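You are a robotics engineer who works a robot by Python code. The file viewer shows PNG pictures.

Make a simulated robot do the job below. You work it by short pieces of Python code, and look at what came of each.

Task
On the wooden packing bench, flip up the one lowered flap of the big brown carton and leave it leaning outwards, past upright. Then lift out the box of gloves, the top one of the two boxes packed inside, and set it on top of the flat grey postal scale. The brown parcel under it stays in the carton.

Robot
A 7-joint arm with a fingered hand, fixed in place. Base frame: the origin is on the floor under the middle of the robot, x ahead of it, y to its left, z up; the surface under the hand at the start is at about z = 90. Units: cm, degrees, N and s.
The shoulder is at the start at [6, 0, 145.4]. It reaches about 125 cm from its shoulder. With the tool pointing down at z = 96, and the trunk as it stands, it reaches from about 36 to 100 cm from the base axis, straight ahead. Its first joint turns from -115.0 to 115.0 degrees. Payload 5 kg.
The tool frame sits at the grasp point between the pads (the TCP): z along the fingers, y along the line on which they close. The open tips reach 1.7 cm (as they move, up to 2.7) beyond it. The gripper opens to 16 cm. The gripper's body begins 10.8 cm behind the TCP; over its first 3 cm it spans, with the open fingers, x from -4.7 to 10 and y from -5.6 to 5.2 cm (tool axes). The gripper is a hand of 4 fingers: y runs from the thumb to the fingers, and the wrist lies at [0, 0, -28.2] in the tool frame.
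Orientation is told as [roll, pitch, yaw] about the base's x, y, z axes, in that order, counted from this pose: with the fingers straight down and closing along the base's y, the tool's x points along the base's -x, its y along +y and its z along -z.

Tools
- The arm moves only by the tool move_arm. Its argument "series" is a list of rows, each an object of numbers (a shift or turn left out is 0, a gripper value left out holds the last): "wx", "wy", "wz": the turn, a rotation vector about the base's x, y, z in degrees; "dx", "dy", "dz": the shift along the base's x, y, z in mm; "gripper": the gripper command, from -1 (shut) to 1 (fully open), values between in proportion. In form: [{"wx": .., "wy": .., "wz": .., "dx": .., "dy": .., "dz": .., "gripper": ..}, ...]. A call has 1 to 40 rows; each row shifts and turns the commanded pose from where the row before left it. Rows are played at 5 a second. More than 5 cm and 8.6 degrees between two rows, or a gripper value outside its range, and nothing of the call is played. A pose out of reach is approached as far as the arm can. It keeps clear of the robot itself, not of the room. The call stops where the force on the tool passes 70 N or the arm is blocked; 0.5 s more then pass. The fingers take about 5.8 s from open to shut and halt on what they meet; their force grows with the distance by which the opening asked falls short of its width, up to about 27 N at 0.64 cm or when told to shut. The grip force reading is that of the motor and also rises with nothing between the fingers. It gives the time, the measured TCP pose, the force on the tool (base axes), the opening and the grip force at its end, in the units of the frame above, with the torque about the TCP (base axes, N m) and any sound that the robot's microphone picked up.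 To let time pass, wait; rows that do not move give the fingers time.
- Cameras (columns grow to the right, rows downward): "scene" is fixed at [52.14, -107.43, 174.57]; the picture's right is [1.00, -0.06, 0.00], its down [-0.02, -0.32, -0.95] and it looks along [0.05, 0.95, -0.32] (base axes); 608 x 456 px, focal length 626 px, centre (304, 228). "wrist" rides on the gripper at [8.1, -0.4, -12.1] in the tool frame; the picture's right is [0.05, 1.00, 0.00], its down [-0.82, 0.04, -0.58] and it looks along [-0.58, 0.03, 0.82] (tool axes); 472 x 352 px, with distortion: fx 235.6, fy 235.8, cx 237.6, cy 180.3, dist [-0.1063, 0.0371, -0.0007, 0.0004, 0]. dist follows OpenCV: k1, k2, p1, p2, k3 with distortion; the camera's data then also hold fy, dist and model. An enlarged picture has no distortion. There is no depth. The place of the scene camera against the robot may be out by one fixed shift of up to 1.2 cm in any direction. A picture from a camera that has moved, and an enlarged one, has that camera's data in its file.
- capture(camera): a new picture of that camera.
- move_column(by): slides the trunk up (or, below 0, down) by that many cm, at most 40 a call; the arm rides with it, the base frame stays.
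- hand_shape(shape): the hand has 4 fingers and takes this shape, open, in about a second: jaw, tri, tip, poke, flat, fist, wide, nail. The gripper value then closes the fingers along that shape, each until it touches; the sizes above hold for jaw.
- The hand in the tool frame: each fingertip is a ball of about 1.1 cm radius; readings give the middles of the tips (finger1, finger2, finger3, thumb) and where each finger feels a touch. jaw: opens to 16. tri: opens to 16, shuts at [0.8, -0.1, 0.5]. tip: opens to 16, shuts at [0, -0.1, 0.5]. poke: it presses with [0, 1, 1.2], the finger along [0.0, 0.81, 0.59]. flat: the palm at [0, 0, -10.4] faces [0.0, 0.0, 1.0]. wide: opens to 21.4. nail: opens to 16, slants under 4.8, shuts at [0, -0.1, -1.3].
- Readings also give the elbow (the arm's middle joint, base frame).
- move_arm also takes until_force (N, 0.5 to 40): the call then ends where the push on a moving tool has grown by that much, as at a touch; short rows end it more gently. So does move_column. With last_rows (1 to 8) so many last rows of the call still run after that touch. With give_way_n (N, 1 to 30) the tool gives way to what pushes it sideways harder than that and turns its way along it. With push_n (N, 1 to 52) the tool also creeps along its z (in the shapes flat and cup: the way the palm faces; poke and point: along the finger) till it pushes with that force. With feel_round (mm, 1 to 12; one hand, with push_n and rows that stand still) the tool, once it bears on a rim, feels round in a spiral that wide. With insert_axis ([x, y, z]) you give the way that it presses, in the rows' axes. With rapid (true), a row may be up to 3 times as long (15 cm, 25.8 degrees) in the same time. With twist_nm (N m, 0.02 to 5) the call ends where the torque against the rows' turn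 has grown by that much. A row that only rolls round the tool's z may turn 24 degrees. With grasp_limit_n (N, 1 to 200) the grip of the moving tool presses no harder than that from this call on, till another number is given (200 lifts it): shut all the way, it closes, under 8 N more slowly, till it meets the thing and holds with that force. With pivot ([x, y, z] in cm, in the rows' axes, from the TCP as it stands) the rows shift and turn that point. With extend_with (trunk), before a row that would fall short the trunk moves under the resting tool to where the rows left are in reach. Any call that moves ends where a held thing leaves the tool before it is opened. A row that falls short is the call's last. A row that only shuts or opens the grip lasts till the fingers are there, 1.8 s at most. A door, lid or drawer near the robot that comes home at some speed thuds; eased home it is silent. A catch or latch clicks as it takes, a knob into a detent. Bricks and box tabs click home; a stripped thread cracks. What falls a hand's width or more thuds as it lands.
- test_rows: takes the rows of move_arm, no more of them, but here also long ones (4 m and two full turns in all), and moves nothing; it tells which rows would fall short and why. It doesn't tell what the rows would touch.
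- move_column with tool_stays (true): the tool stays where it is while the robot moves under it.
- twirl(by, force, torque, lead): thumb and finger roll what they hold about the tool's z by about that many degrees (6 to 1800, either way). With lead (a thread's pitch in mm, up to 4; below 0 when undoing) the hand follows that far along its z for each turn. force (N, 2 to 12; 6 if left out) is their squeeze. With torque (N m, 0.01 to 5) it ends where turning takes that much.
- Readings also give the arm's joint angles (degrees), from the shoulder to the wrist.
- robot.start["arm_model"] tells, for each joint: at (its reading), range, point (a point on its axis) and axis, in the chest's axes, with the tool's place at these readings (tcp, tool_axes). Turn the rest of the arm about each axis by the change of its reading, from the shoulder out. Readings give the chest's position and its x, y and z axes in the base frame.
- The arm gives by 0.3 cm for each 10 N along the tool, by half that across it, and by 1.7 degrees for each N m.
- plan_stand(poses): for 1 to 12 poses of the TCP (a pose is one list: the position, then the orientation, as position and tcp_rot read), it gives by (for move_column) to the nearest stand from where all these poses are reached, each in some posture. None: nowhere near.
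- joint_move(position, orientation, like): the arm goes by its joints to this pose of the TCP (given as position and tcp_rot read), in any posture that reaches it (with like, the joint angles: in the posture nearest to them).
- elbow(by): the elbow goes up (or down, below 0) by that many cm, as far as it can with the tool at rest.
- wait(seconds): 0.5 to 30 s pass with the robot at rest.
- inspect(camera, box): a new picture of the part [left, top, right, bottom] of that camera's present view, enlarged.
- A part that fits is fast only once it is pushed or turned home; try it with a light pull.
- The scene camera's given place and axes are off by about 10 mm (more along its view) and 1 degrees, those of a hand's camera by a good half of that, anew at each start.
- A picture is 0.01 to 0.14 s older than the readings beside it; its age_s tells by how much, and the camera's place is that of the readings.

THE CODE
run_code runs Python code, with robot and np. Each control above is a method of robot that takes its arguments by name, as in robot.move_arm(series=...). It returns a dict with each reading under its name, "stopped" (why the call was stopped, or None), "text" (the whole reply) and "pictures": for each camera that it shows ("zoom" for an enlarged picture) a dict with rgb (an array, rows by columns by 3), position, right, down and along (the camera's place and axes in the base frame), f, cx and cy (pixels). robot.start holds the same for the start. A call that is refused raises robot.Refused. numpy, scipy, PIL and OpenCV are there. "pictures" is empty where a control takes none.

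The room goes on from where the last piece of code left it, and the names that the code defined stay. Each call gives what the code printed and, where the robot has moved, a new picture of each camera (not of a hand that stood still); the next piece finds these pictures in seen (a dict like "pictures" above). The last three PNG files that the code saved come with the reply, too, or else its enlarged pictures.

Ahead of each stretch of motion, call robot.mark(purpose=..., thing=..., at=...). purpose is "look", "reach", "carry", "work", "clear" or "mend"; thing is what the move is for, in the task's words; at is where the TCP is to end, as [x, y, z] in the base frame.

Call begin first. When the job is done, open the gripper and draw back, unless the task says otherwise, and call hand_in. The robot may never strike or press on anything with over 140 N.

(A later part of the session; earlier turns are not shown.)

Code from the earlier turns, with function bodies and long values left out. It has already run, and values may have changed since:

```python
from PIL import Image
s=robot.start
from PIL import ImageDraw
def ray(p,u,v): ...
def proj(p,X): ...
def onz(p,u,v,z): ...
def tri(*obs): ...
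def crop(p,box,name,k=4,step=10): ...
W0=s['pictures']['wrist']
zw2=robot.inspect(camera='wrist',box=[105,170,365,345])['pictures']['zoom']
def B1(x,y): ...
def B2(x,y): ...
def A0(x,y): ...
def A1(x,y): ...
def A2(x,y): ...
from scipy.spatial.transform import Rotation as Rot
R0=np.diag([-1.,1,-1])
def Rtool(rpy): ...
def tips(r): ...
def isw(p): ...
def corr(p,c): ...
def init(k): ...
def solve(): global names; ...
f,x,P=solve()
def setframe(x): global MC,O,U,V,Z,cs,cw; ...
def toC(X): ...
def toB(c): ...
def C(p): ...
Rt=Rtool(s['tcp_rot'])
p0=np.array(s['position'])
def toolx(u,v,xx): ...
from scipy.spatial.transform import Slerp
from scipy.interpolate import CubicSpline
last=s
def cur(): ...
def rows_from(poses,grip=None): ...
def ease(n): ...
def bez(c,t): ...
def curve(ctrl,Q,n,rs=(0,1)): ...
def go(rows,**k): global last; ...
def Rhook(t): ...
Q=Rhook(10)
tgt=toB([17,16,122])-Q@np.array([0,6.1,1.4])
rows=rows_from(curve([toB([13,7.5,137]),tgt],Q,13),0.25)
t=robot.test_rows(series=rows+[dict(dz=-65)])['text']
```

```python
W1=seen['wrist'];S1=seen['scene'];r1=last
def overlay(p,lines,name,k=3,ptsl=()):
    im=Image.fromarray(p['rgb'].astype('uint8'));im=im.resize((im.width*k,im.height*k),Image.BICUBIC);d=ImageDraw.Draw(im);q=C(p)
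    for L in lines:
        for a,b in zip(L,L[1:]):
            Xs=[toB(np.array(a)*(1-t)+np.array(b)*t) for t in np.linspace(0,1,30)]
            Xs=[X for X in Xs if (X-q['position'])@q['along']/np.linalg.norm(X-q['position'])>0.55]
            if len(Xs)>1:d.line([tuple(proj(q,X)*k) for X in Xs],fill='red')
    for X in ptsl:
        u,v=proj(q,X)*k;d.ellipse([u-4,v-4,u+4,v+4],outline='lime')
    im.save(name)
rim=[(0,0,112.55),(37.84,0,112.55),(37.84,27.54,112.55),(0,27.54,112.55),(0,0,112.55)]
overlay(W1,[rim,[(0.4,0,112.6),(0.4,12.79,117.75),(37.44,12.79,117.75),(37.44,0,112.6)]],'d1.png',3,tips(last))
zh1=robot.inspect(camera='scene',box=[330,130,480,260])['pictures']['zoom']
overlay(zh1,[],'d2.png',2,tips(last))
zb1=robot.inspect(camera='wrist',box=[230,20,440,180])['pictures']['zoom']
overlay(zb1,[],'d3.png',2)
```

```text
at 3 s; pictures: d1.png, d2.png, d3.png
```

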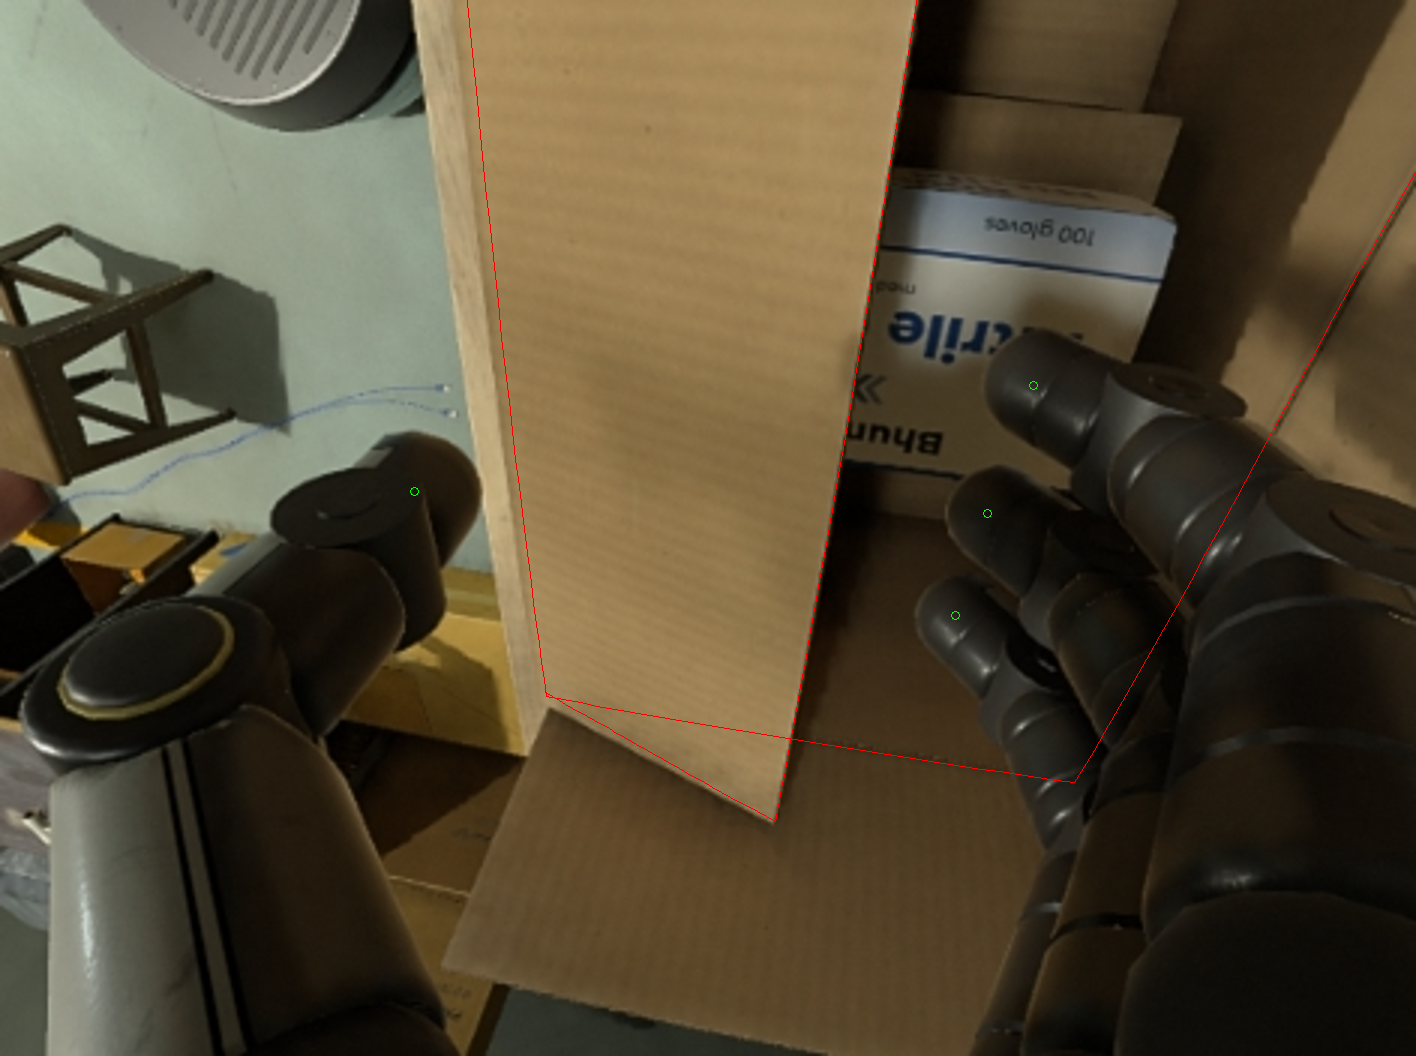

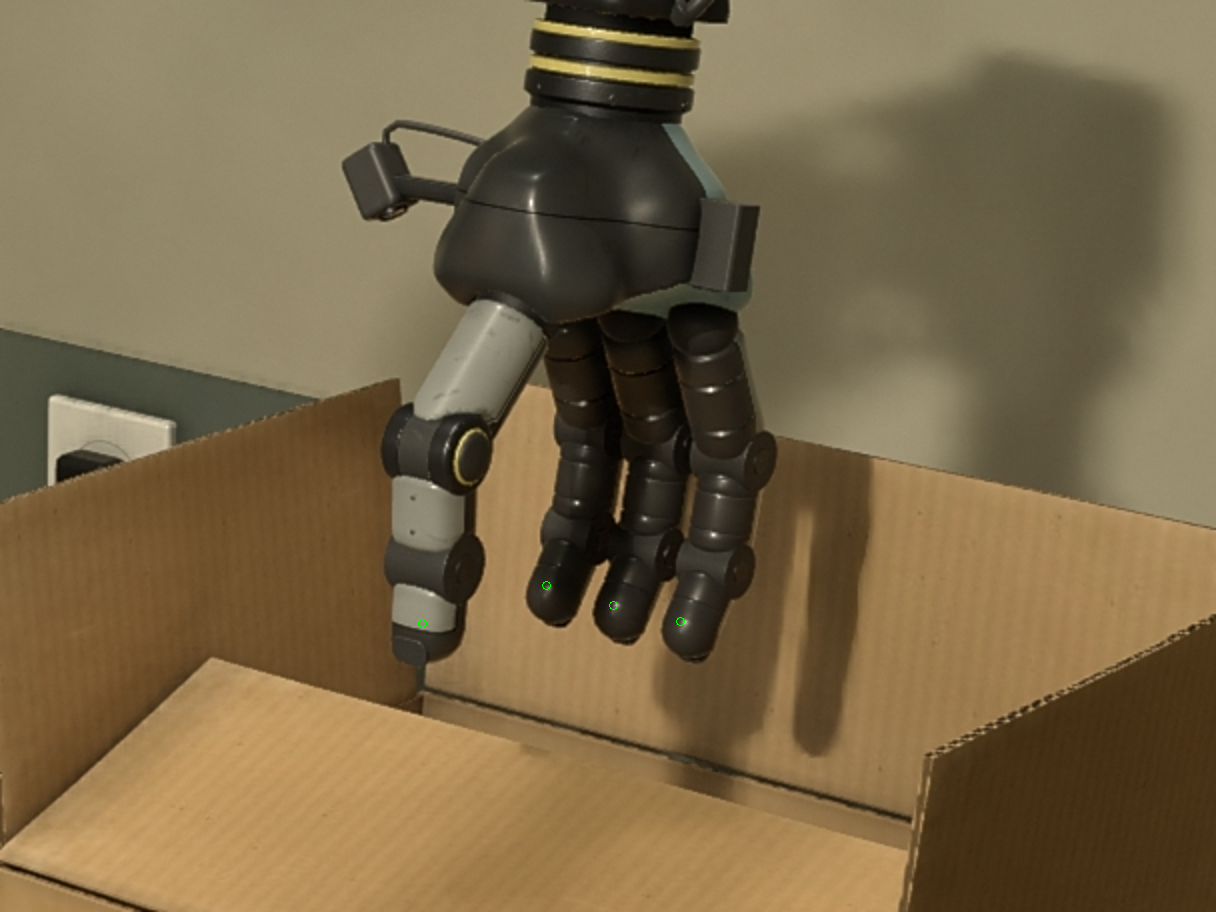

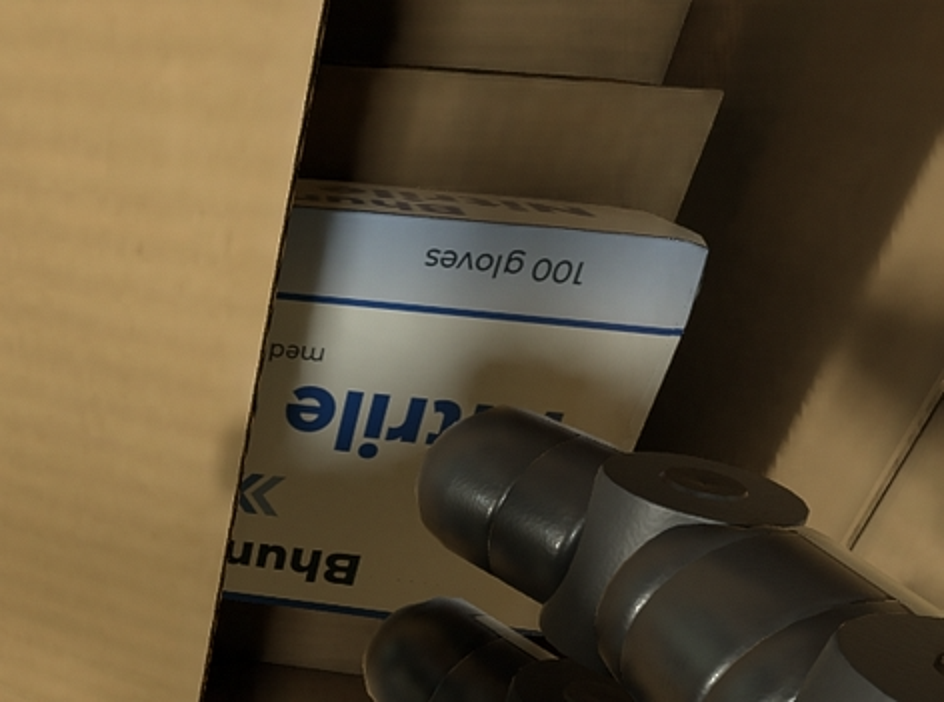

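```python
HZ=112.6
def arc(th,r):return np.array([17,r*np.cos(np.radians(th)),HZ+r*np.sin(np.radians(th))])
def spline(wp,n,e=None):
    wp=np.array(wp,float);d=np.r_[0,np.cumsum(np.linalg.norm(np.diff(wp,axis=0),axis=1))]
    sp=CubicSpline(d/d[-1],wp,bc_type='natural');return sp(np.arange(1,n+1)/n if e is None else e)
off=Q@np.array([0,6.0,0.62])
wp=[toC(tips(last)[1]),[17,15.4,118.3],[17,14.2,116.3],arc(17,13.3),arc(28,12.7),arc(40,12.3),arc(52,12.0)]
path=spline(wp,16);print(path)
poses=[(toB(c)-off,Q) for c in path]
robot.mark(purpose='work',thing='lowered flap of the big brown carton',at=[float(a) for a in poses[-1][0]])
go(rows_from(poses));
```

```text
[[ 17.02  15.82 121.85]
 [ 17.01  15.78 120.88]
 [ 17.    15.69 119.88]
 [ 17.    15.52 118.84]
 [ 17.    15.25 117.75]
 [ 17.    14.8  116.78]
 [ 17.    14.03 116.25]
 [ 17.    13.   116.36]
 [ 17.    12.18 116.94]
 [ 17.    11.63 117.8 ]
 [ 17.    11.13 118.7 ]
 [ 17.    10.5  119.5 ]
 [ 17.     9.78 120.2 ]
 [ 17.     9.   120.85]
 [ 17.     8.2  121.46]
 [ 17.     7.39 122.06]]
t: 6.7
position: [75.73, 38.7, 123.48]
tcp_rot: [-10.1, -0.2, -45.1]
ft_force: [0.2, 0.5, -0.2]
moment: [0.01, 0.0, 0.0]
gripper_width: 9.91
grasp_force: 0.0
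shape: jaw
fingertips: [[3.03, 6.01, 0.54], [-0.01, 5.97, 0.65], [-2.99, 6.04, 0.66], [0.0, -6.36, 0.47]]
joint angles: [-34.1, 53.9, -7.7, 67.5, 3.5, 68.6, -17.4]
elbow: [41.64, 23.43, 171.18]
joints allow a turn about the tool's z of: [210.0, -180.0]
trunk travel left (down, up): [-80.9, 18.1]
chest position: [0.07, 0.14, 145.37]
chest axes: [[1.0, 0.0, -0.0003], [0.0, 1.0, -0.0003], [0.0003, 0.0003, 1.0]]
TCP C [ 16.93   1.68 123.48] tips C [[ 13.92   7.51 121.88]
 [ 16.96   7.45 121.79]
 [ 19.94   7.51 121.78]
 [ 16.92  -4.66 124.13]]
at 7 s; pictures: scene, wrist
```

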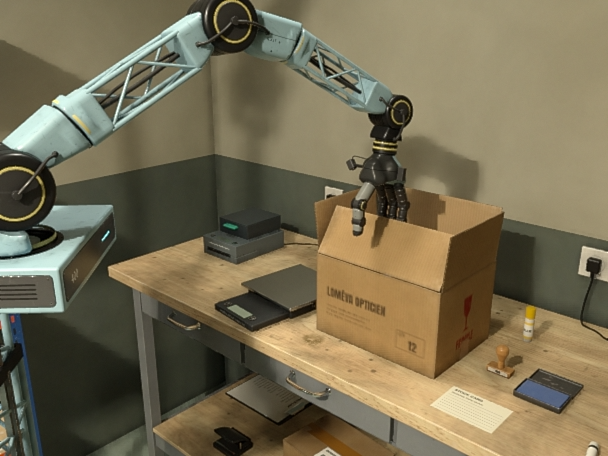

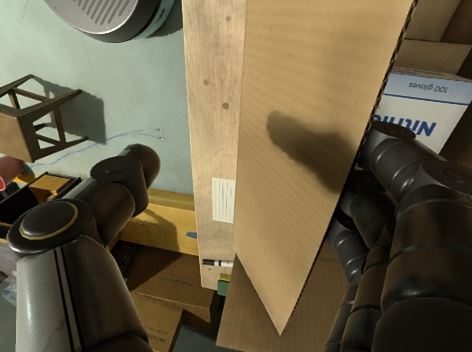

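```python
W2=seen['wrist']
poses=[(toB(arc(th,np.interp(th,[52,85],[12,11.5])))-off,Q) for th in np.linspace(52,108,10)[1:]]
end=toB(arc(130,11.5))-off
robot.mark(purpose='work',thing='lowered flap of the big brown carton',at=[float(a) for a in end])
go(rows_from(poses));W3=last['pictures'].get('wrist')
if np.linalg.norm(last['ft_force'])<4:
    poses=[(toB(arc(th,11.5))-off,Q) for th in np.linspace(108,130,10)[1:]]
    go(rows_from(poses),until_force=4)
```

```text
t: 8.8
position: [67.97, 30.88, 125.43]
tcp_rot: [-10.1, -0.2, -45.1]
ft_force: [0.5, -0.2, 0.8]
moment: [0.02, -0.03, -0.02]
gripper_width: 9.91
grasp_force: 0.0
shape: jaw
fingertips: [[3.03, 6.01, 0.54], [-0.01, 5.97, 0.65], [-2.99, 6.04, 0.66], [0.0, -6.36, 0.47]]
joint angles: [-33.3, 41.6, -8.0, 89.6, 2.3, 58.6, -19.4]
elbow: [36.66, 19.23, 179.85]
joints allow a turn about the tool's z of: [230.0, -190.0]
trunk travel left (down, up): [-80.9, 18.1]
chest position: [0.05, 0.11, 145.37]
chest axes: [[1.0, 0.0, -0.0001], [0.0, 1.0, -0.0002], [0.0001, 0.0002, 1.0]]
TCP C [ 16.98  -9.33 125.43] tips C [[ 13.96  -3.51 123.83]
 [ 17.01  -3.57 123.74]
 [ 19.99  -3.51 123.73]
 [ 16.97 -15.68 126.08]]
t: 11.1
position: [65.33, 28.09, 123.1]
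tcp_rot: [-10.2, 0.6, -44.5]
ft_force: [0.7, 0.2, 0.8]
moment: [0.0, 0.02, -0.03]
gripper_width: 9.91
grasp_force: 0.1
shape: jaw
fingertips: [[3.03, 6.01, 0.54], [-0.01, 5.97, 0.65], [-2.99, 6.04, 0.66], [0.0, -6.36, 0.47]]
joint angles: [-32.7, 40.2, -8.7, 96.2, 3.3, 53.7, -22.0]
elbow: [36.03, 18.66, 180.79]
joints allow a turn about the tool's z of: [240.0, -200.0]
trunk travel left (down, up): [-80.9, 18.1]
chest position: [0.03, 0.12, 145.38]
chest axes: [[1.0, 0.0, 0.0], [0.0, 1.0, -0.0002], [0.0, 0.0002, 1.0]]
TCP C [ 17.09 -13.17 123.1 ] tips C [[ 13.99  -7.38 121.54]
 [ 17.03  -7.41 121.4 ]
 [ 20.01  -7.32 121.35]
 [ 17.16 -19.52 123.76]]
at 11 s; pictures: scene, wrist
```

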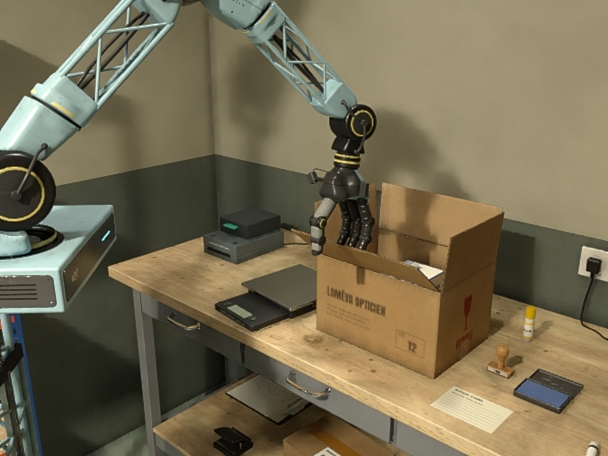

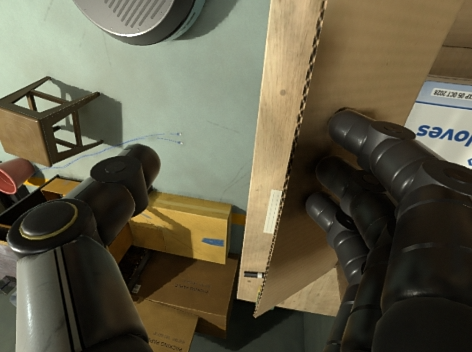

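```python
W4=seen['wrist']
overlay(W2,[],'e1.png',3);overlay(W3,[],'e2.png',3)
zs4=robot.inspect(camera='scene',box=[370,225,470,300])['pictures']['zoom'];overlay(zs4,[],'e3.png',2)
def T(*o):
    X,e=tri(*[(C(p),u,v) for p,u,v in o]);return toC(X),e
print('box FL',T(A1(572,183),(zb1,709/2,246/2)))
print('stripe',T(A1(551,197),(zb1,683/2,333/2)))
```

```text
Traceback (most recent call last):
  File "code13", line 3, in <module>
    overlay(W2,[],'e1.png',3);overlay(W3,[],'e2.png',3)
                              ~~~~~~~^^^^^^^^^^^^^^^^^^
  File "code10", line 4, in overlay
    im=Image.fromarray(p['rgb'].astype('uint8'));im=im.resize((im.width*k,im.height*k),Image.BICUBIC);d=ImageDraw.Draw(im);q=C(p)
                       ~^^^^^^^
TypeError: 'NoneType' object is not subscriptable
at 11 s; pictures: e1.png
```

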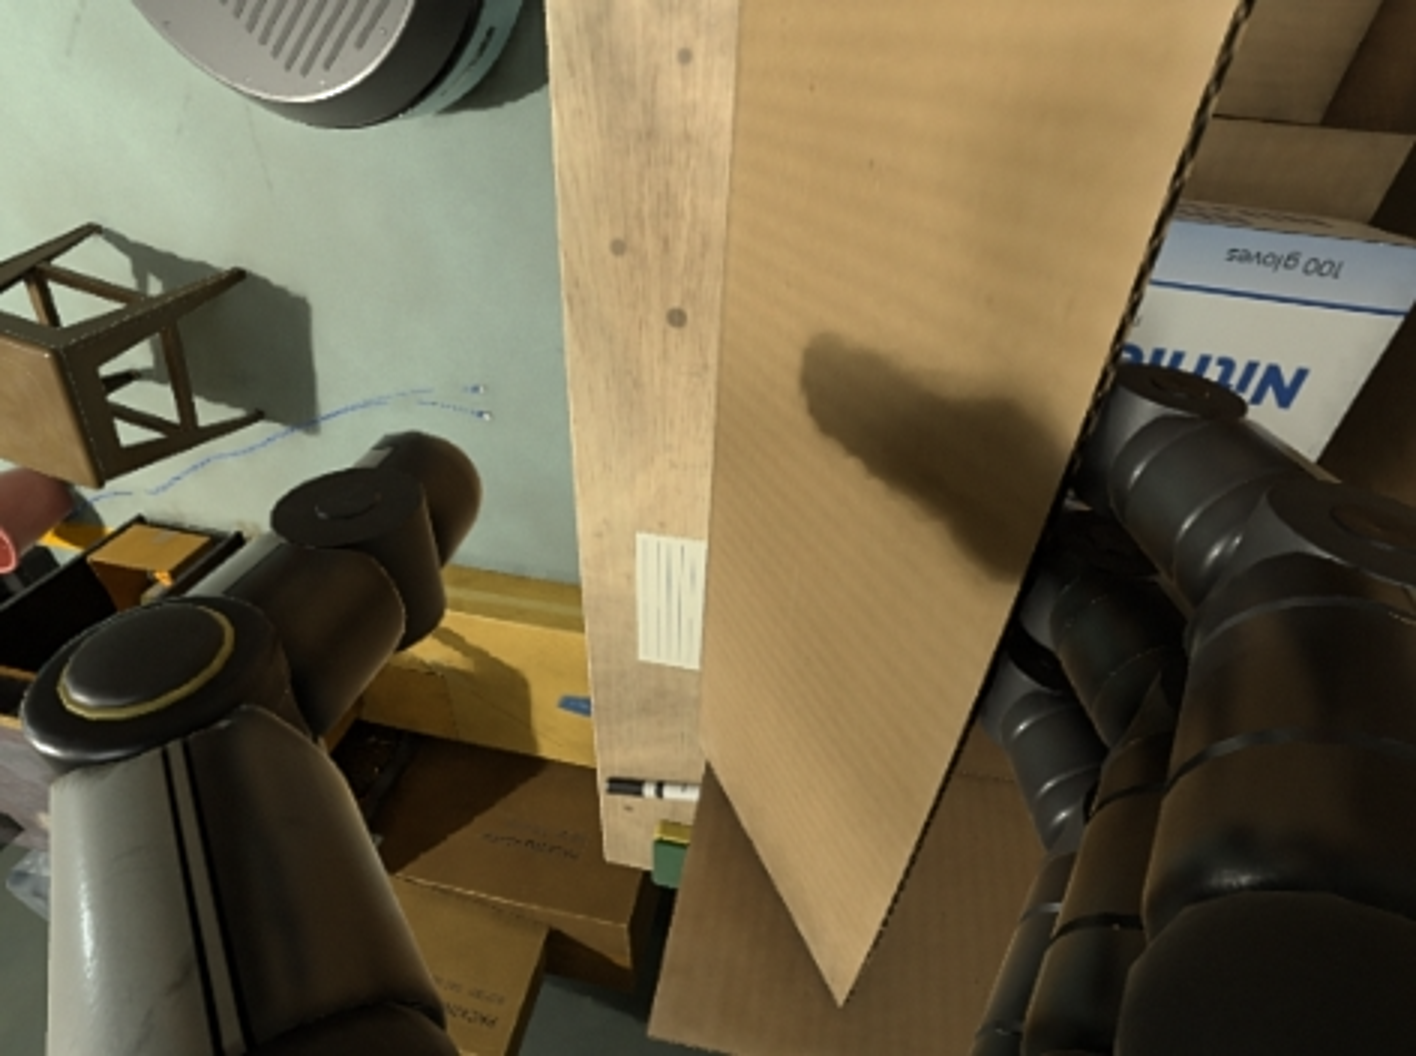

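```python
zs4=robot.inspect(camera='scene',box=[370,225,470,300])['pictures']['zoom'];overlay(zs4,[],'e3.png',2)
overlay(W4,[],'e2.png',3)
def T(*o):
    X,e=tri(*[(C(p),u,v) for p,u,v in o]);return toC(X),e
print('box FL',T(A1(572,183),(zb1,709/2,246/2)))
print('stripe',T(A1(551,197),(zb1,683/2,333/2),(W2,1402/3,313/3)))
```

```text
box FL (array([ 12.94,  24.17, 106.82]), [0.07, 0.07])
stripe (array([ 15.16,  24.47, 106.49]), [0.12, 0.14, 0.13])
at 11 s; pictures: e3.png, e2.png
```

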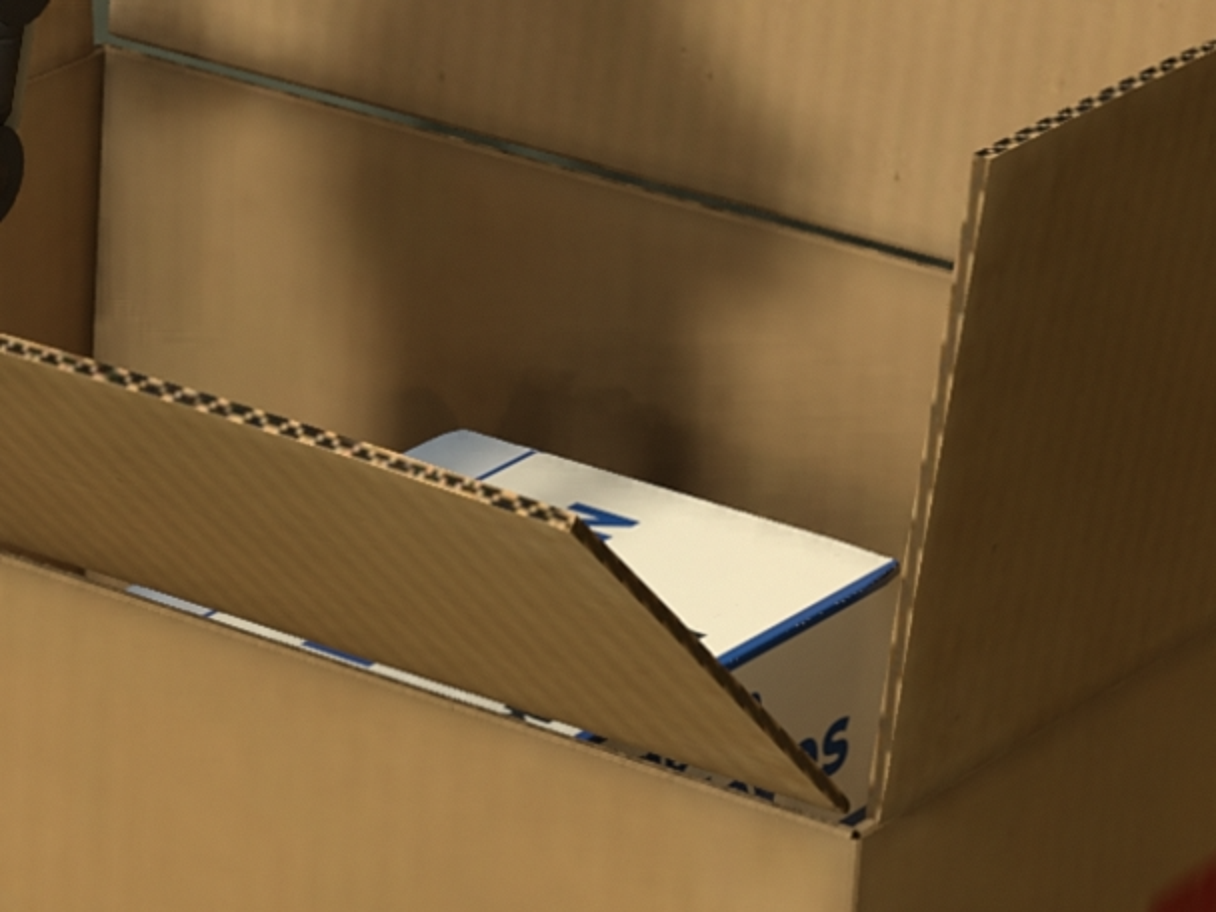

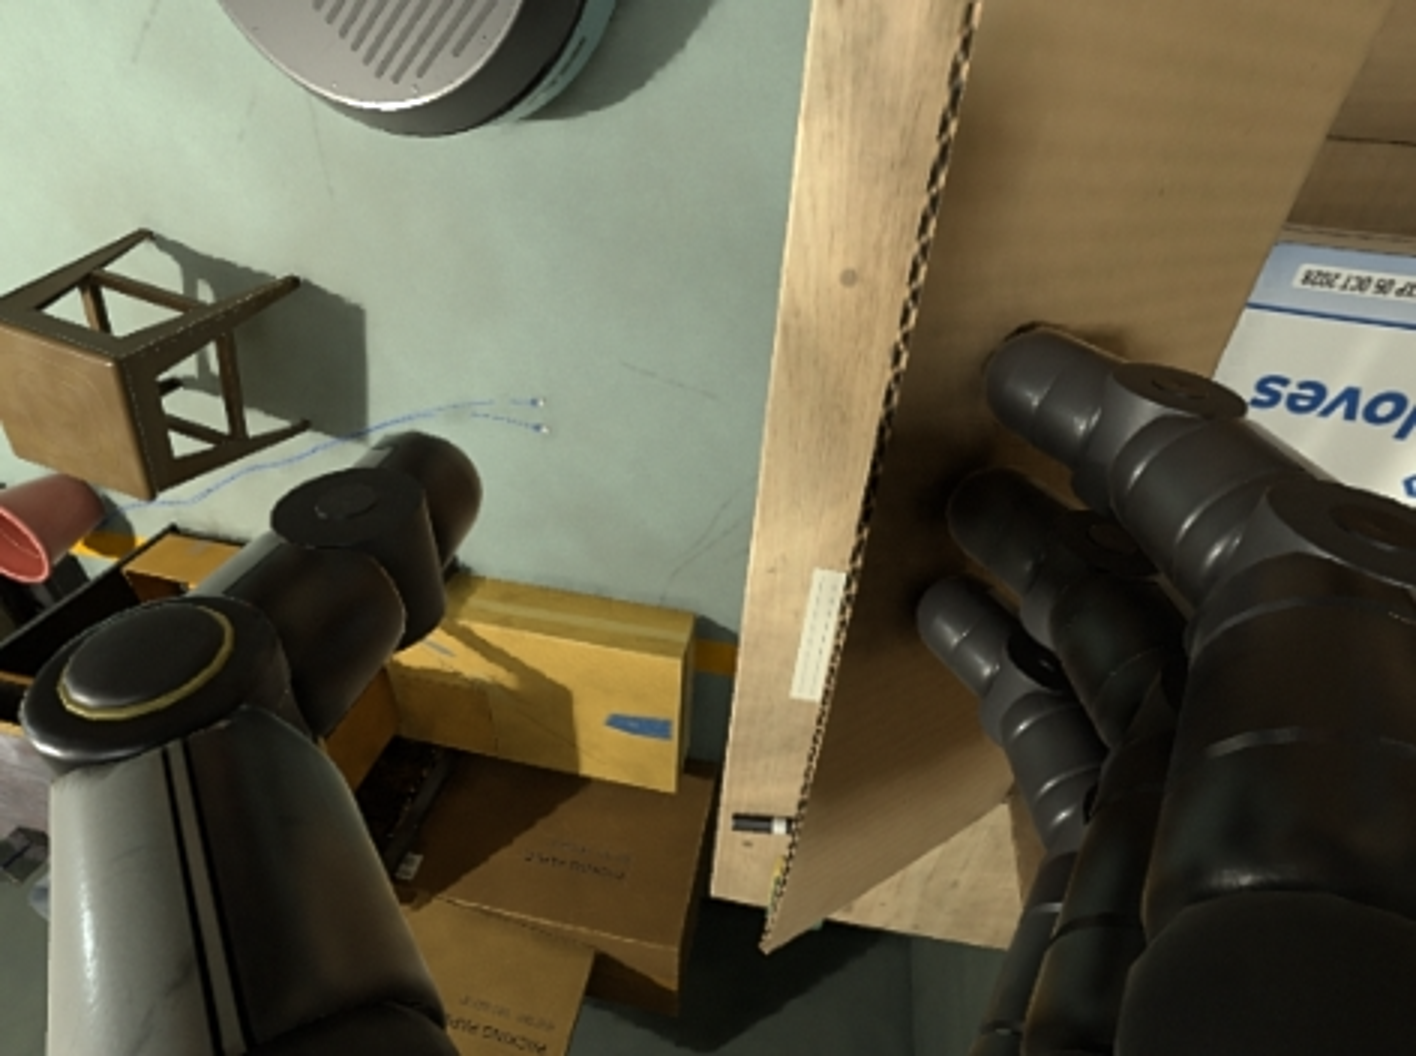

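```python
print('FL',T(A1(572,183),(zb1,709/2,246/2),(zs4,458/2,429/2)))
print('stripe',T(A1(551,197),(zb1,683/2,333/2),(W2,1402/3,313/3),(zs4,535/2,452/2)))
print('FR',T(A1(460,253),(zs4,900/2,563/2)))
def Zc(p,u,v,z):return toC(onz(C(p),u,v,z))
zt=106.6
for o in [(zb1,295/2,207/2),(zb1,500/2,224/2),(zb1,690/2,240/2),(W4,1280/3,243/3),(W4,1412/3,256/3),(zb1,225/2,599/2),(zb1,385/2,618/2),A1(432,233)]:print(Zc(*o,zt))
print('bottom FL',T(A1(570,146),(zb1,652/2,212/2)))
for z in(98,99,100,101):print(z,Zc(zb1,302/2,179/2,z),Zc(zb1,640/2,209/2,z),Zc(W4,1292/3,224/3,z),'parcel',Zc(zb1,723/2,91/2,z),Zc(zb1,322/2,65/2,z),Zc(zb1,260/2,665/2,z),Zc(W2,1414/3,134/3,z))
def Rgr(t):
    t=np.radians(t);z=-Z*np.cos(t)+V*np.sin(t);y=-U;return np.array([np.cross(y,z),y,z]).T
def rpy(R):return Rot.from_matrix(R@R0.T).as_euler('xyz',degrees=True)
QG=Rgr(0);print(rpy(QG))
print(robot.test_rows(series=rows_from([(toB([18,-2,131]),Rtool(last['tcp_rot'])),(toB([18.8,13.5,125]),QG),(toB([18.8,13.5,103]),QG),(toB([18.8,13.5,134]),QG),(toB([-18,10.4,134]),QG),(toB([-18,10.4,98]),QG)]))['text'])
```

```text
FL (array([ 12.98,  24.24, 106.72]), [0.07, 0.08, 0.02])
stripe (array([ 15.09,  24.35, 106.67]), [0.1, 0.17, 0.13, 0.03])
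FR (array([ 24.75,  24.3 , 106.65]), [0.01, 0.01])
[ 12.81  13.64 106.6 ]
[ 12.81  19.03 106.6 ]
[ 12.82  23.81 106.6 ]
[ 12.9    3.78 106.6 ]
[ 12.83   8.19 106.6 ]
[ 24.99  13.69 106.6 ]
[ 24.93  19.08 106.6 ]
[ 24.86  21.12 106.6 ]
bottom FL (array([ 12.65,  23.98, 102.94]), [0.0, 0.0])
98 [13.03 14.26 98.  ] [13.13 25.39 98.  ] [13.18  8.61 98.  ] parcel [ 9.74 26.52 98.  ] [ 9.75 14.24 98.  ] [32.77 16.37 98.  ] [ 9.81 26.72 98.  ]
99 [12.93 14.2  99.  ] [13.02 25.03 99.  ] [13.08  8.06 99.  ] parcel [ 9.72 26.13 99.  ] [ 9.73 14.17 99.  ] [32.15 16.25 99.  ] [ 9.78 26.1  99.  ]
100 [ 12.82  14.13 100.  ] [ 12.92  24.68 100.  ] [ 12.97   7.51 100.  ] parcel [  9.7   25.75 100.  ] [  9.71  14.11 100.  ] [ 31.54  16.13 100.  ] [  9.76  25.47 100.  ]
101 [ 12.72  14.06 101.  ] [ 12.81  24.32 101.  ] [ 12.86   6.96 101.  ] parcel [  9.68  25.36 101.  ] [  9.69  14.04 101.  ] [ 30.92  16.01 101.  ] [  9.73  24.84 101.  ]
[ 0.    0.   44.96]
every row is in reach
fingertips at the last pose, as now bent (base frame): [[50.9, 71.7, 97.4], [53.0, 73.9, 97.4], [55.1, 76.0, 97.4], [61.6, 65.1, 97.6]]
at 11 s; pictures: scene, wrist
```

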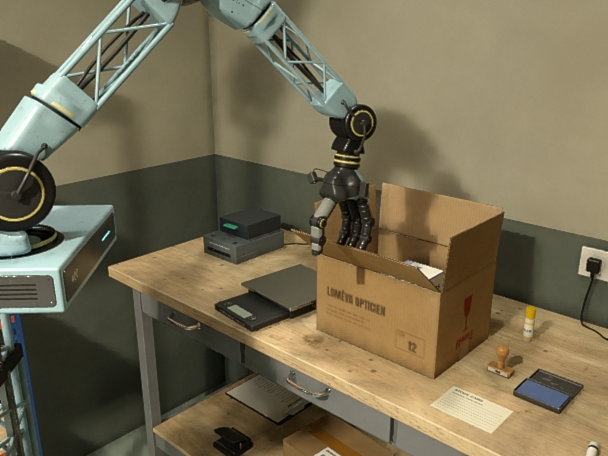

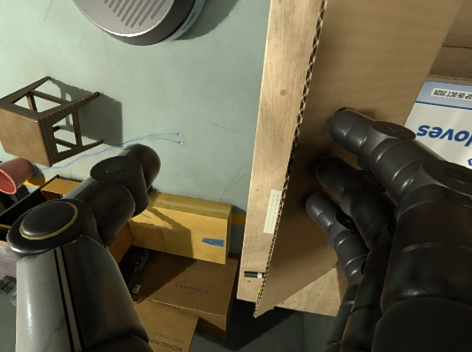

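```python
end=toB(arc(93,12.3))-off
robot.mark(purpose='clear',thing='lowered flap of the big brown carton',at=[float(a) for a in end])
go(rows_from(curve([toB(arc(112,12.3))-off,end],Q,7)));
```

```text
t: 13.0
position: [69.99, 32.93, 126.52]
tcp_rot: [-9.6, -0.4, -45.2]
ft_force: [-0.7, -0.1, -0.1]
moment: [-0.04, -0.03, -0.02]
gripper_width: 9.91
grasp_force: 0.0
shape: jaw
fingertips: [[3.03, 6.01, 0.54], [-0.01, 5.97, 0.65], [-2.99, 6.04, 0.66], [0.0, -6.36, 0.47]]
joint angles: [-34.0, 43.3, -8.5, 84.5, 3.1, 61.7, -19.2]
elbow: [37.33, 20.47, 178.62]
joints allow a turn about the tool's z of: [230.0, -190.0]
trunk travel left (down, up): [-80.9, 18.1]
chest position: [0.05, 0.13, 145.38]
chest axes: [[1.0, 0.0, -0.0002], [0.0, 1.0, -0.0003], [0.0002, 0.0003, 1.0]]
TCP C [ 16.96  -6.46 126.52] tips C [[ 13.96  -0.61 124.96]
 [ 17.    -0.68 124.88]
 [ 19.98  -0.62 124.88]
 [ 16.94 -12.81 127.12]]
at 13 s; pictures: scene, wrist
```

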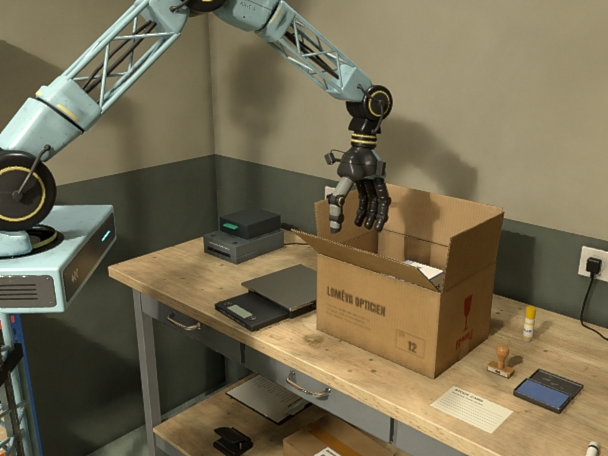

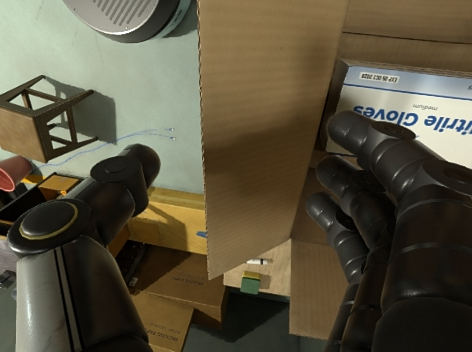

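```python
W5=seen['wrist'];print(Zc(W5,349,67,106.65),Zc(W5,327,150,106.65))
end=toB([18.85,13.7,114])
rows=rows_from(curve([toB([18.6,13,129]),end],QG,18),1.0)
print(max(np.linalg.norm([r['wx'],r['wy'],r['wz']]) for r in rows))
robot.mark(purpose='reach',thing='box of gloves',at=[float(a) for a in toB([18.85,13.7,103.7])])
go(rows);
```

```text
[ 12.97   3.33 106.65] [ 24.27   3.52 106.65]
7.518612742818042
t: 16.8
position: [85.54, 45.87, 114.04]
tcp_rot: [-0.2, 0.3, 44.6]
ft_force: [1.0, -1.4, -0.5]
moment: [0.04, 0.01, 0.0]
gripper_width: 16.0
grasp_force: 0.0
shape: jaw
fingertips: [[2.98, 9.08, 0.62], [-0.01, 9.14, 0.62], [-3.04, 9.06, 0.57], [0.01, -9.3, 0.37]]
joint angles: [-25.6, 70.7, 12.1, 45.3, -12.9, 65.0, -99.5]
elbow: [49.31, 21.96, 158.09]
joints allow a turn about the tool's z of: [290.0, -80.0]
trunk travel left (down, up): [-80.9, 18.1]
chest position: [0.06, 0.13, 145.38]
chest axes: [[1.0, 0.0, -0.0002], [0.0, 1.0, -0.0003], [0.0002, 0.0003, 1.0]]
TCP C [ 18.79  13.69 114.04] tips C [[  9.7   10.76 113.4 ]
 [  9.65  13.75 113.39]
 [  9.75  16.78 113.42]
 [ 28.09  13.62 113.7 ]]
at 17 s; pictures: scene, wrist
```

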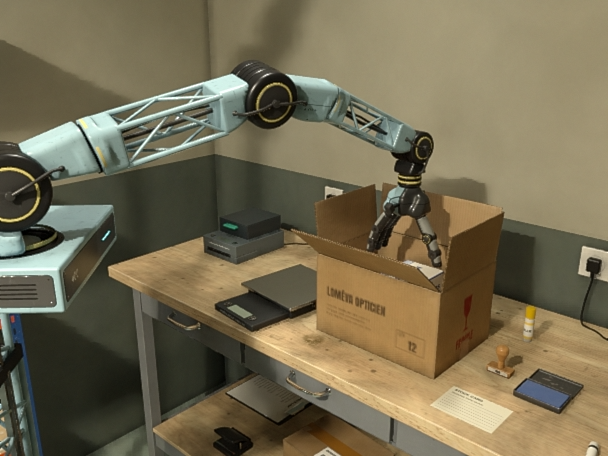

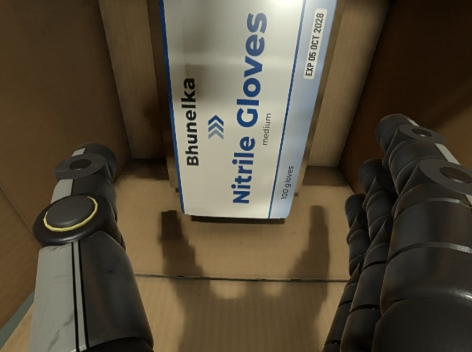

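```python
W6=seen['wrist']
bx=[(12.8,3.3,106.65),(24.95,3.3,106.65),(24.95,24.35,106.65),(12.8,24.35,106.65),(12.8,3.3,106.65)]
overlay(W6,[rim,bx],'f1.png',3)
```

```text
at 17 s; pictures: f1.png
```

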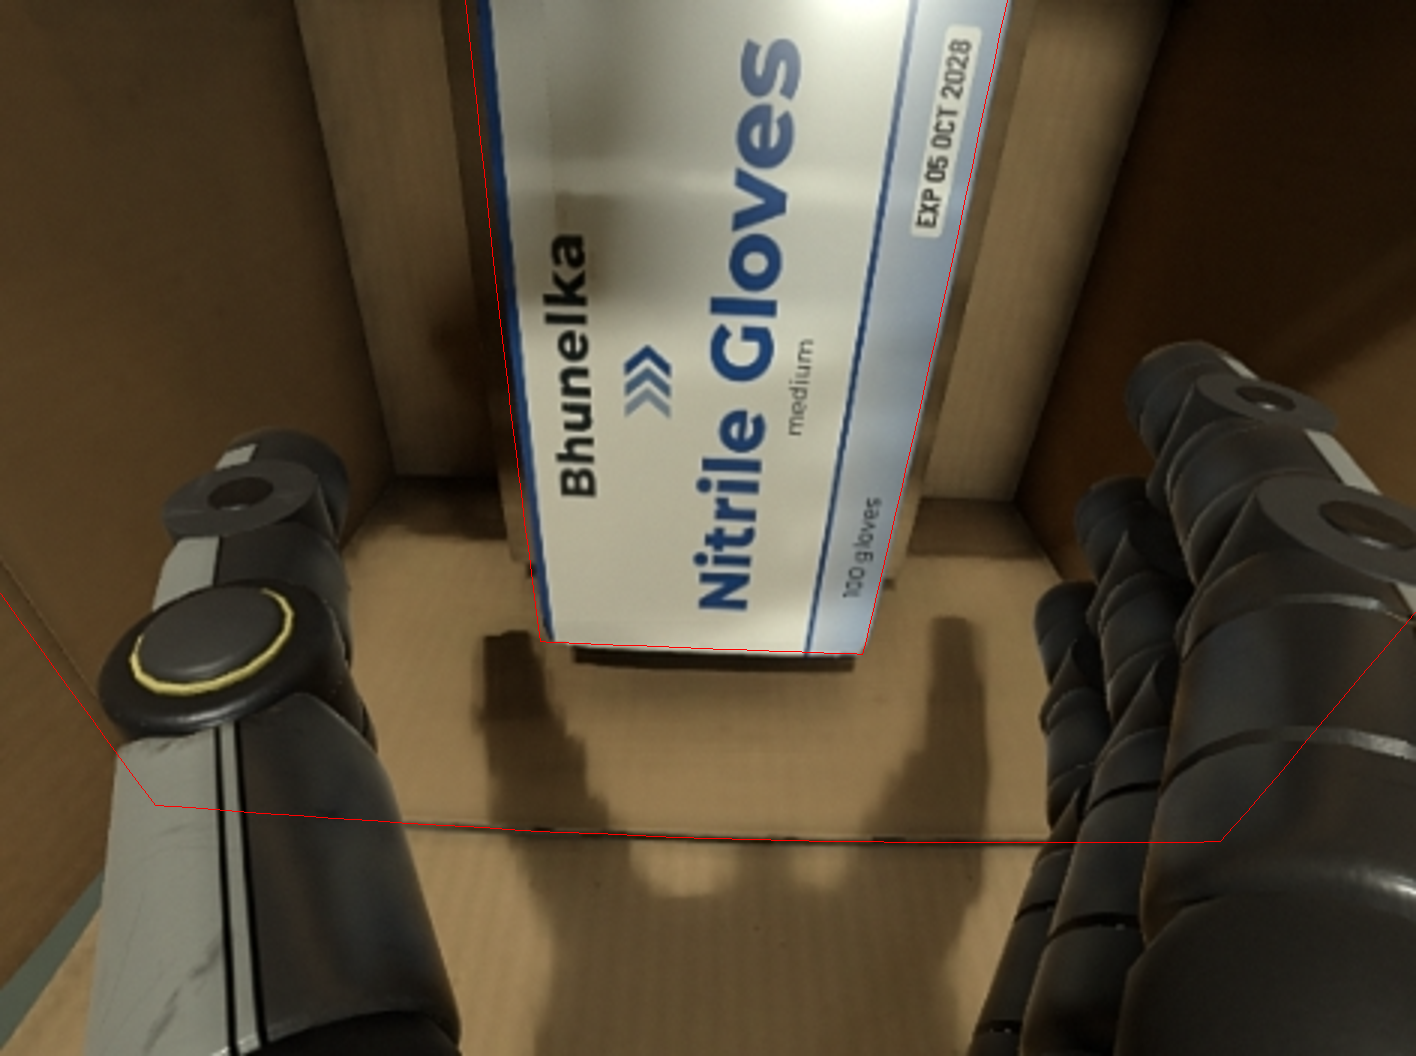

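```python
for z in(98,99,100,101,102):print(z,Zc(W6,1031/3,2/3,z),Zc(W6,922/3,480/3,z),Zc(W6,441/3,2/3,z),Zc(W6,509/3,555/3,z))
```

```text
98 [ 9.13  3.49 98.  ] [ 9.06 21.64 98.  ] [28.37  4.39 98.  ] [28.56 26.93 98.  ]
99 [ 9.49  3.57 99.  ] [ 9.43 21.06 99.  ] [28.04  4.44 99.  ] [28.23 26.17 99.  ]
100 [  9.85   3.65 100.  ] [  9.79  20.49 100.  ] [ 27.71   4.49 100.  ] [ 27.89  25.4  100.  ]
101 [ 10.21   3.73 101.  ] [ 10.16  19.92 101.  ] [ 27.38   4.53 101.  ] [ 27.55  24.64 101.  ]
102 [ 10.57   3.81 102.  ] [ 10.52  19.34 102.  ] [ 27.05   4.58 102.  ] [ 27.22  23.88 102.  ]
at 17 s; pictures: none, as the robot has not moved
```

```python
end=toB([18.8,13.8,103.7])
go(rows_from(curve([end],QG,9),0.85))
if last['stopped'] is None and np.linalg.norm(last['ft_force'])<4:
    go([dict(gripper=-1)],grasp_limit_n=18)
```

```text
t: 19.1
position: [85.8, 45.73, 103.56]
tcp_rot: [-0.3, -0.3, 45.0]
ft_force: [0.2, -0.1, 1.3]
moment: [0.02, -0.03, 0.01]
gripper_width: 14.6
grasp_force: 0.0
shape: jaw
fingertips: [[3.02, 8.39, 0.58], [-0.06, 8.46, 0.51], [-2.94, 8.32, 0.63], [-0.06, -8.72, 0.4]]
joint angles: [-25.8, 78.9, 11.9, 41.6, -13.6, 60.0, -100.1]
elbow: [50.51, 22.61, 150.84]
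joints allow a turn about the tool's z of: [290.0, -80.0]
trunk travel left (down, up): [-80.9, 18.1]
chest position: [0.04, 0.12, 145.38]
chest axes: [[1.0, 0.0, 0.0], [0.0, 1.0, -0.0002], [0.0, 0.0002, 1.0]]
TCP C [ 19.07  13.77 103.56] tips C [[ 10.69  10.75 102.92]
 [ 10.62  13.83 103.01]
 [ 10.76  16.71 102.9 ]
 [ 27.8   13.84 103.21]]
t: 21.6
position: [85.8, 45.78, 103.56]
tcp_rot: [-0.3, -0.4, 45.0]
ft_force: [-0.6, 1.3, 0.6]
mean force: [-0.59, 0.56, -0.12]
moment: [-0.04, -0.02, 0.0]
gripper_width: 11.96
grasp_force: 17.7
shape: jaw
fingertips: [[3.03, 6.98, 0.69], [-0.01, 6.96, 0.69], [-2.95, 6.97, 0.68], [0.0, -6.79, 0.5]]
touch: [[2.97, 6.22, 0.65], [-0.05, 6.18, 0.65], [-2.97, 6.27, 0.74], [0.03, -5.87, 0.46]]
joint angles: [-25.8, 78.9, 11.9, 41.7, -13.7, 60.0, -100.0]
elbow: [50.47, 22.48, 150.85]
joints allow a turn about the tool's z of: [290.0, -80.0]
trunk travel left (down, up): [-80.9, 18.1]
chest position: [0.04, 0.15, 145.38]
chest axes: [[1.0, 0.0001, 0.0], [-0.0001, 1.0, -0.0004], [0.0, 0.0004, 1.0]]
TCP C [ 19.04  13.81 103.56] tips C [[ 12.07  10.78 102.81]
 [ 12.08  13.82 102.83]
 [ 12.07  16.76 102.86]
 [ 25.83  13.82 103.1 ]]
at 22 s; pictures: scene, wrist
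```

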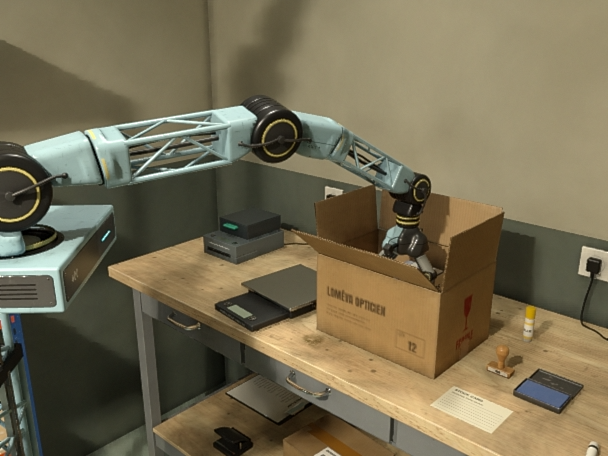

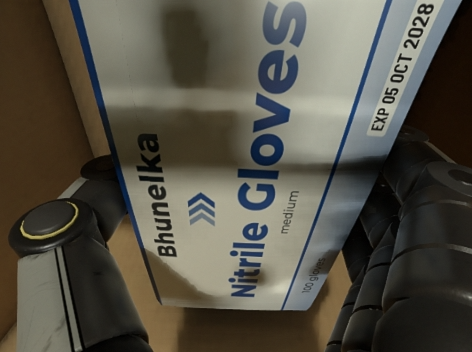

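```python
W7=seen['wrist'];rg=last
place=toB([-17.9,10.35,98.35])
robot.mark(purpose='carry',thing='box of gloves',at=[float(a) for a in place])
go(rows_from(curve([toB([18.95,13.8,122])],QG,13)));
```

```text
t: 24.8
position: [85.76, 45.98, 122.08]
tcp_rot: [0.4, 0.3, 45.0]
ft_force: [-0.6, -0.3, -5.2]
moment: [0.0, -0.01, -0.02]
gripper_width: 11.89
grasp_force: 17.9
shape: jaw
fingertips: [[3.03, 6.98, 0.69], [-0.01, 6.96, 0.69], [-2.95, 6.97, 0.68], [0.0, -6.79, 0.5]]
touch: [[2.94, 6.2, 0.7], [-0.04, 6.24, 0.68], [-2.9, 6.22, 0.75], [-0.05, -5.79, 0.49]]
joint angles: [-25.6, 66.4, 12.0, 43.9, -11.2, 70.9, -100.8]
elbow: [48.4, 21.24, 161.35]
joints allow a turn about the tool's z of: [290.0, -80.0]
trunk travel left (down, up): [-80.9, 18.1]
chest position: [0.07, 0.14, 145.34]
chest axes: [[1.0, 0.0, -0.0003], [0.0, 1.0, -0.0003], [0.0003, 0.0003, 1.0]]
TCP C [ 18.87  13.92 122.08] tips C [[ 11.89  10.89 121.45]
 [ 11.91  13.93 121.44]
 [ 11.89  16.87 121.43]
 [ 25.66  13.92 121.53]]
at 25 s; pictures: scene, wrist
```

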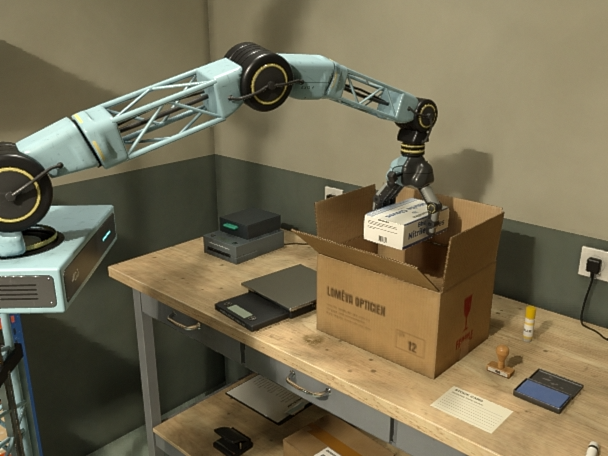

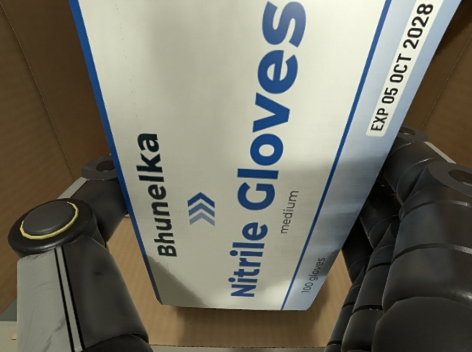

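```python
QP=Rtool([0,0,38.2])
wp=[toC(last['position']),[16.6,13.6,130],[9,13,134.3],[-2,12,135.2],[-11,11,133.7],[-16.8,10.5,127],[-17.9,10.35,115],[-17.9,10.35,108],[-17.9,10.35,100.6]]
n=30;vv=np.minimum(1,np.minimum((np.arange(n)+.7)/5,(n-np.arange(n)-.3)/7));e=np.cumsum(vv)/vv.sum()
path=spline(wp,n,e);print(path)
sl=Slerp([0,1],Rot.from_matrix([cur()[1],QP]))
rows=rows_from([(toB(c),sl(np.clip((t-.15)/.6,0,1)).as_matrix()) for c,t in zip(path,e)])
ok=all(c[2]>133 for c in path if -10.5<c[0]<7.5)
t=robot.test_rows(series=rows)['text'];print(ok,t)
if ok and 'every row is in reach' in t:go(rows)
```

```text
[[ 18.82  13.91 122.52]
 [ 18.68  13.88 123.59]
 [ 18.42  13.82 125.25]
 [ 17.89  13.74 127.41]
 [ 16.72  13.61 129.84]
 [ 14.67  13.44 131.85]
 [ 12.    13.23 133.31]
 [  9.04  13.   134.29]
 [  6.08  12.76 134.87]
 [  3.15  12.51 135.14]
 [  0.21  12.23 135.21]
 [ -2.79  11.91 135.19]
 [ -5.81  11.57 135.05]
 [ -8.75  11.24 134.56]
 [-11.45  10.95 133.45]
 [-13.81  10.74 131.6 ]
 [-15.69  10.59 129.2 ]
 [-17.    10.48 126.46]
 [-17.71  10.42 123.58]
 [-17.96  10.38 120.61]
 [-17.96  10.36 117.59]
 [-17.89  10.35 114.58]
 [-17.88  10.35 111.6 ]
 [-17.89  10.35 108.76]
 [-17.91  10.35 106.34]
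 [-17.91  10.35 104.34]
 [-17.91  10.35 102.77]
 [-17.9   10.35 101.62]
 [-17.9   10.35 100.9 ]
 [-17.9   10.35 100.6 ]]
True every row is in reach
fingertips at the last pose, as now bent (base frame): [[50.4, 73.1, 99.9], [52.7, 75.0, 99.9], [55.1, 76.8, 99.9], [61.3, 64.1, 100.1]]
t: 32.0
position: [57.18, 69.24, 100.63]
tcp_rot: [-0.1, 0.3, 38.5]
ft_force: [-0.7, -0.2, -3.9]
moment: [-0.02, -0.01, 0.02]
gripper_width: 11.89
grasp_force: 17.5
shape: jaw
fingertips: [[3.03, 6.98, 0.69], [-0.01, 6.96, 0.69], [-2.95, 6.97, 0.68], [0.0, -6.79, 0.5]]
touch: [[2.95, 6.2, 0.67], [-0.02, 6.19, 0.73], [-2.99, 6.12, 0.69], [-0.05, -5.79, 0.47]]
joint angles: [-48.8, 73.0, 10.0, 58.9, -12.7, 49.2, -68.3]
elbow: [37.49, 37.42, 155.94]
joints allow a turn about the tool's z of: [270.0, -120.0]
trunk travel left (down, up): [-80.9, 18.1]
chest position: [0.06, 0.16, 145.43]
chest axes: [[1.0, 0.0, -0.0002], [0.0, 1.0, -0.0005], [0.0002, 0.0005, 1.0]]
TCP C [-17.78  10.14 100.63] tips C [[-25.06   7.91  99.94]
 [-24.7   10.93  99.93]
 [-24.38  13.85  99.92]
 [-11.04   9.37 100.14]]
at 32 s; pictures: scene, wrist
```

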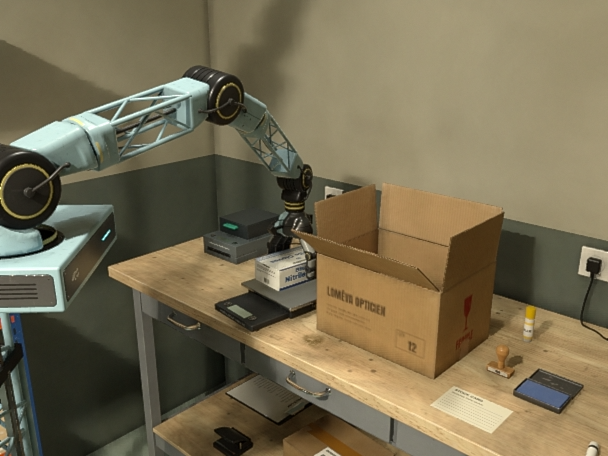

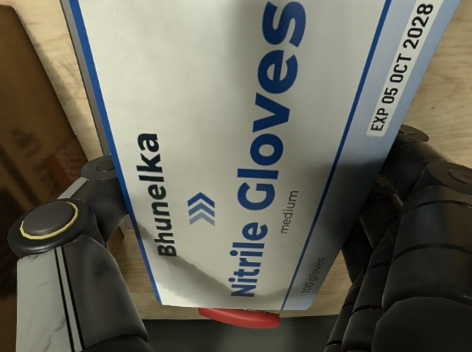

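```python
zs5=robot.inspect(camera='scene',box=[210,230,345,335])['pictures']['zoom']
p,R=cur()
foot=[toC(p+R@np.array([a*10.55,b*6.05,3.86])) for a,b in[(1,1),(1,-1),(-1,-1),(-1,1),(1,1)]]
plate=[toC(P[k]) for k in('scaleNR','scaleNL','scaleFL','scaleFR','scaleNR')]
overlay(zs5,[foot,plate],'g1.png',2)
overlay(seen['wrist'],[plate],'g2.png',2)
```

```text
at 32 s; pictures: g1.png, g2.png
```

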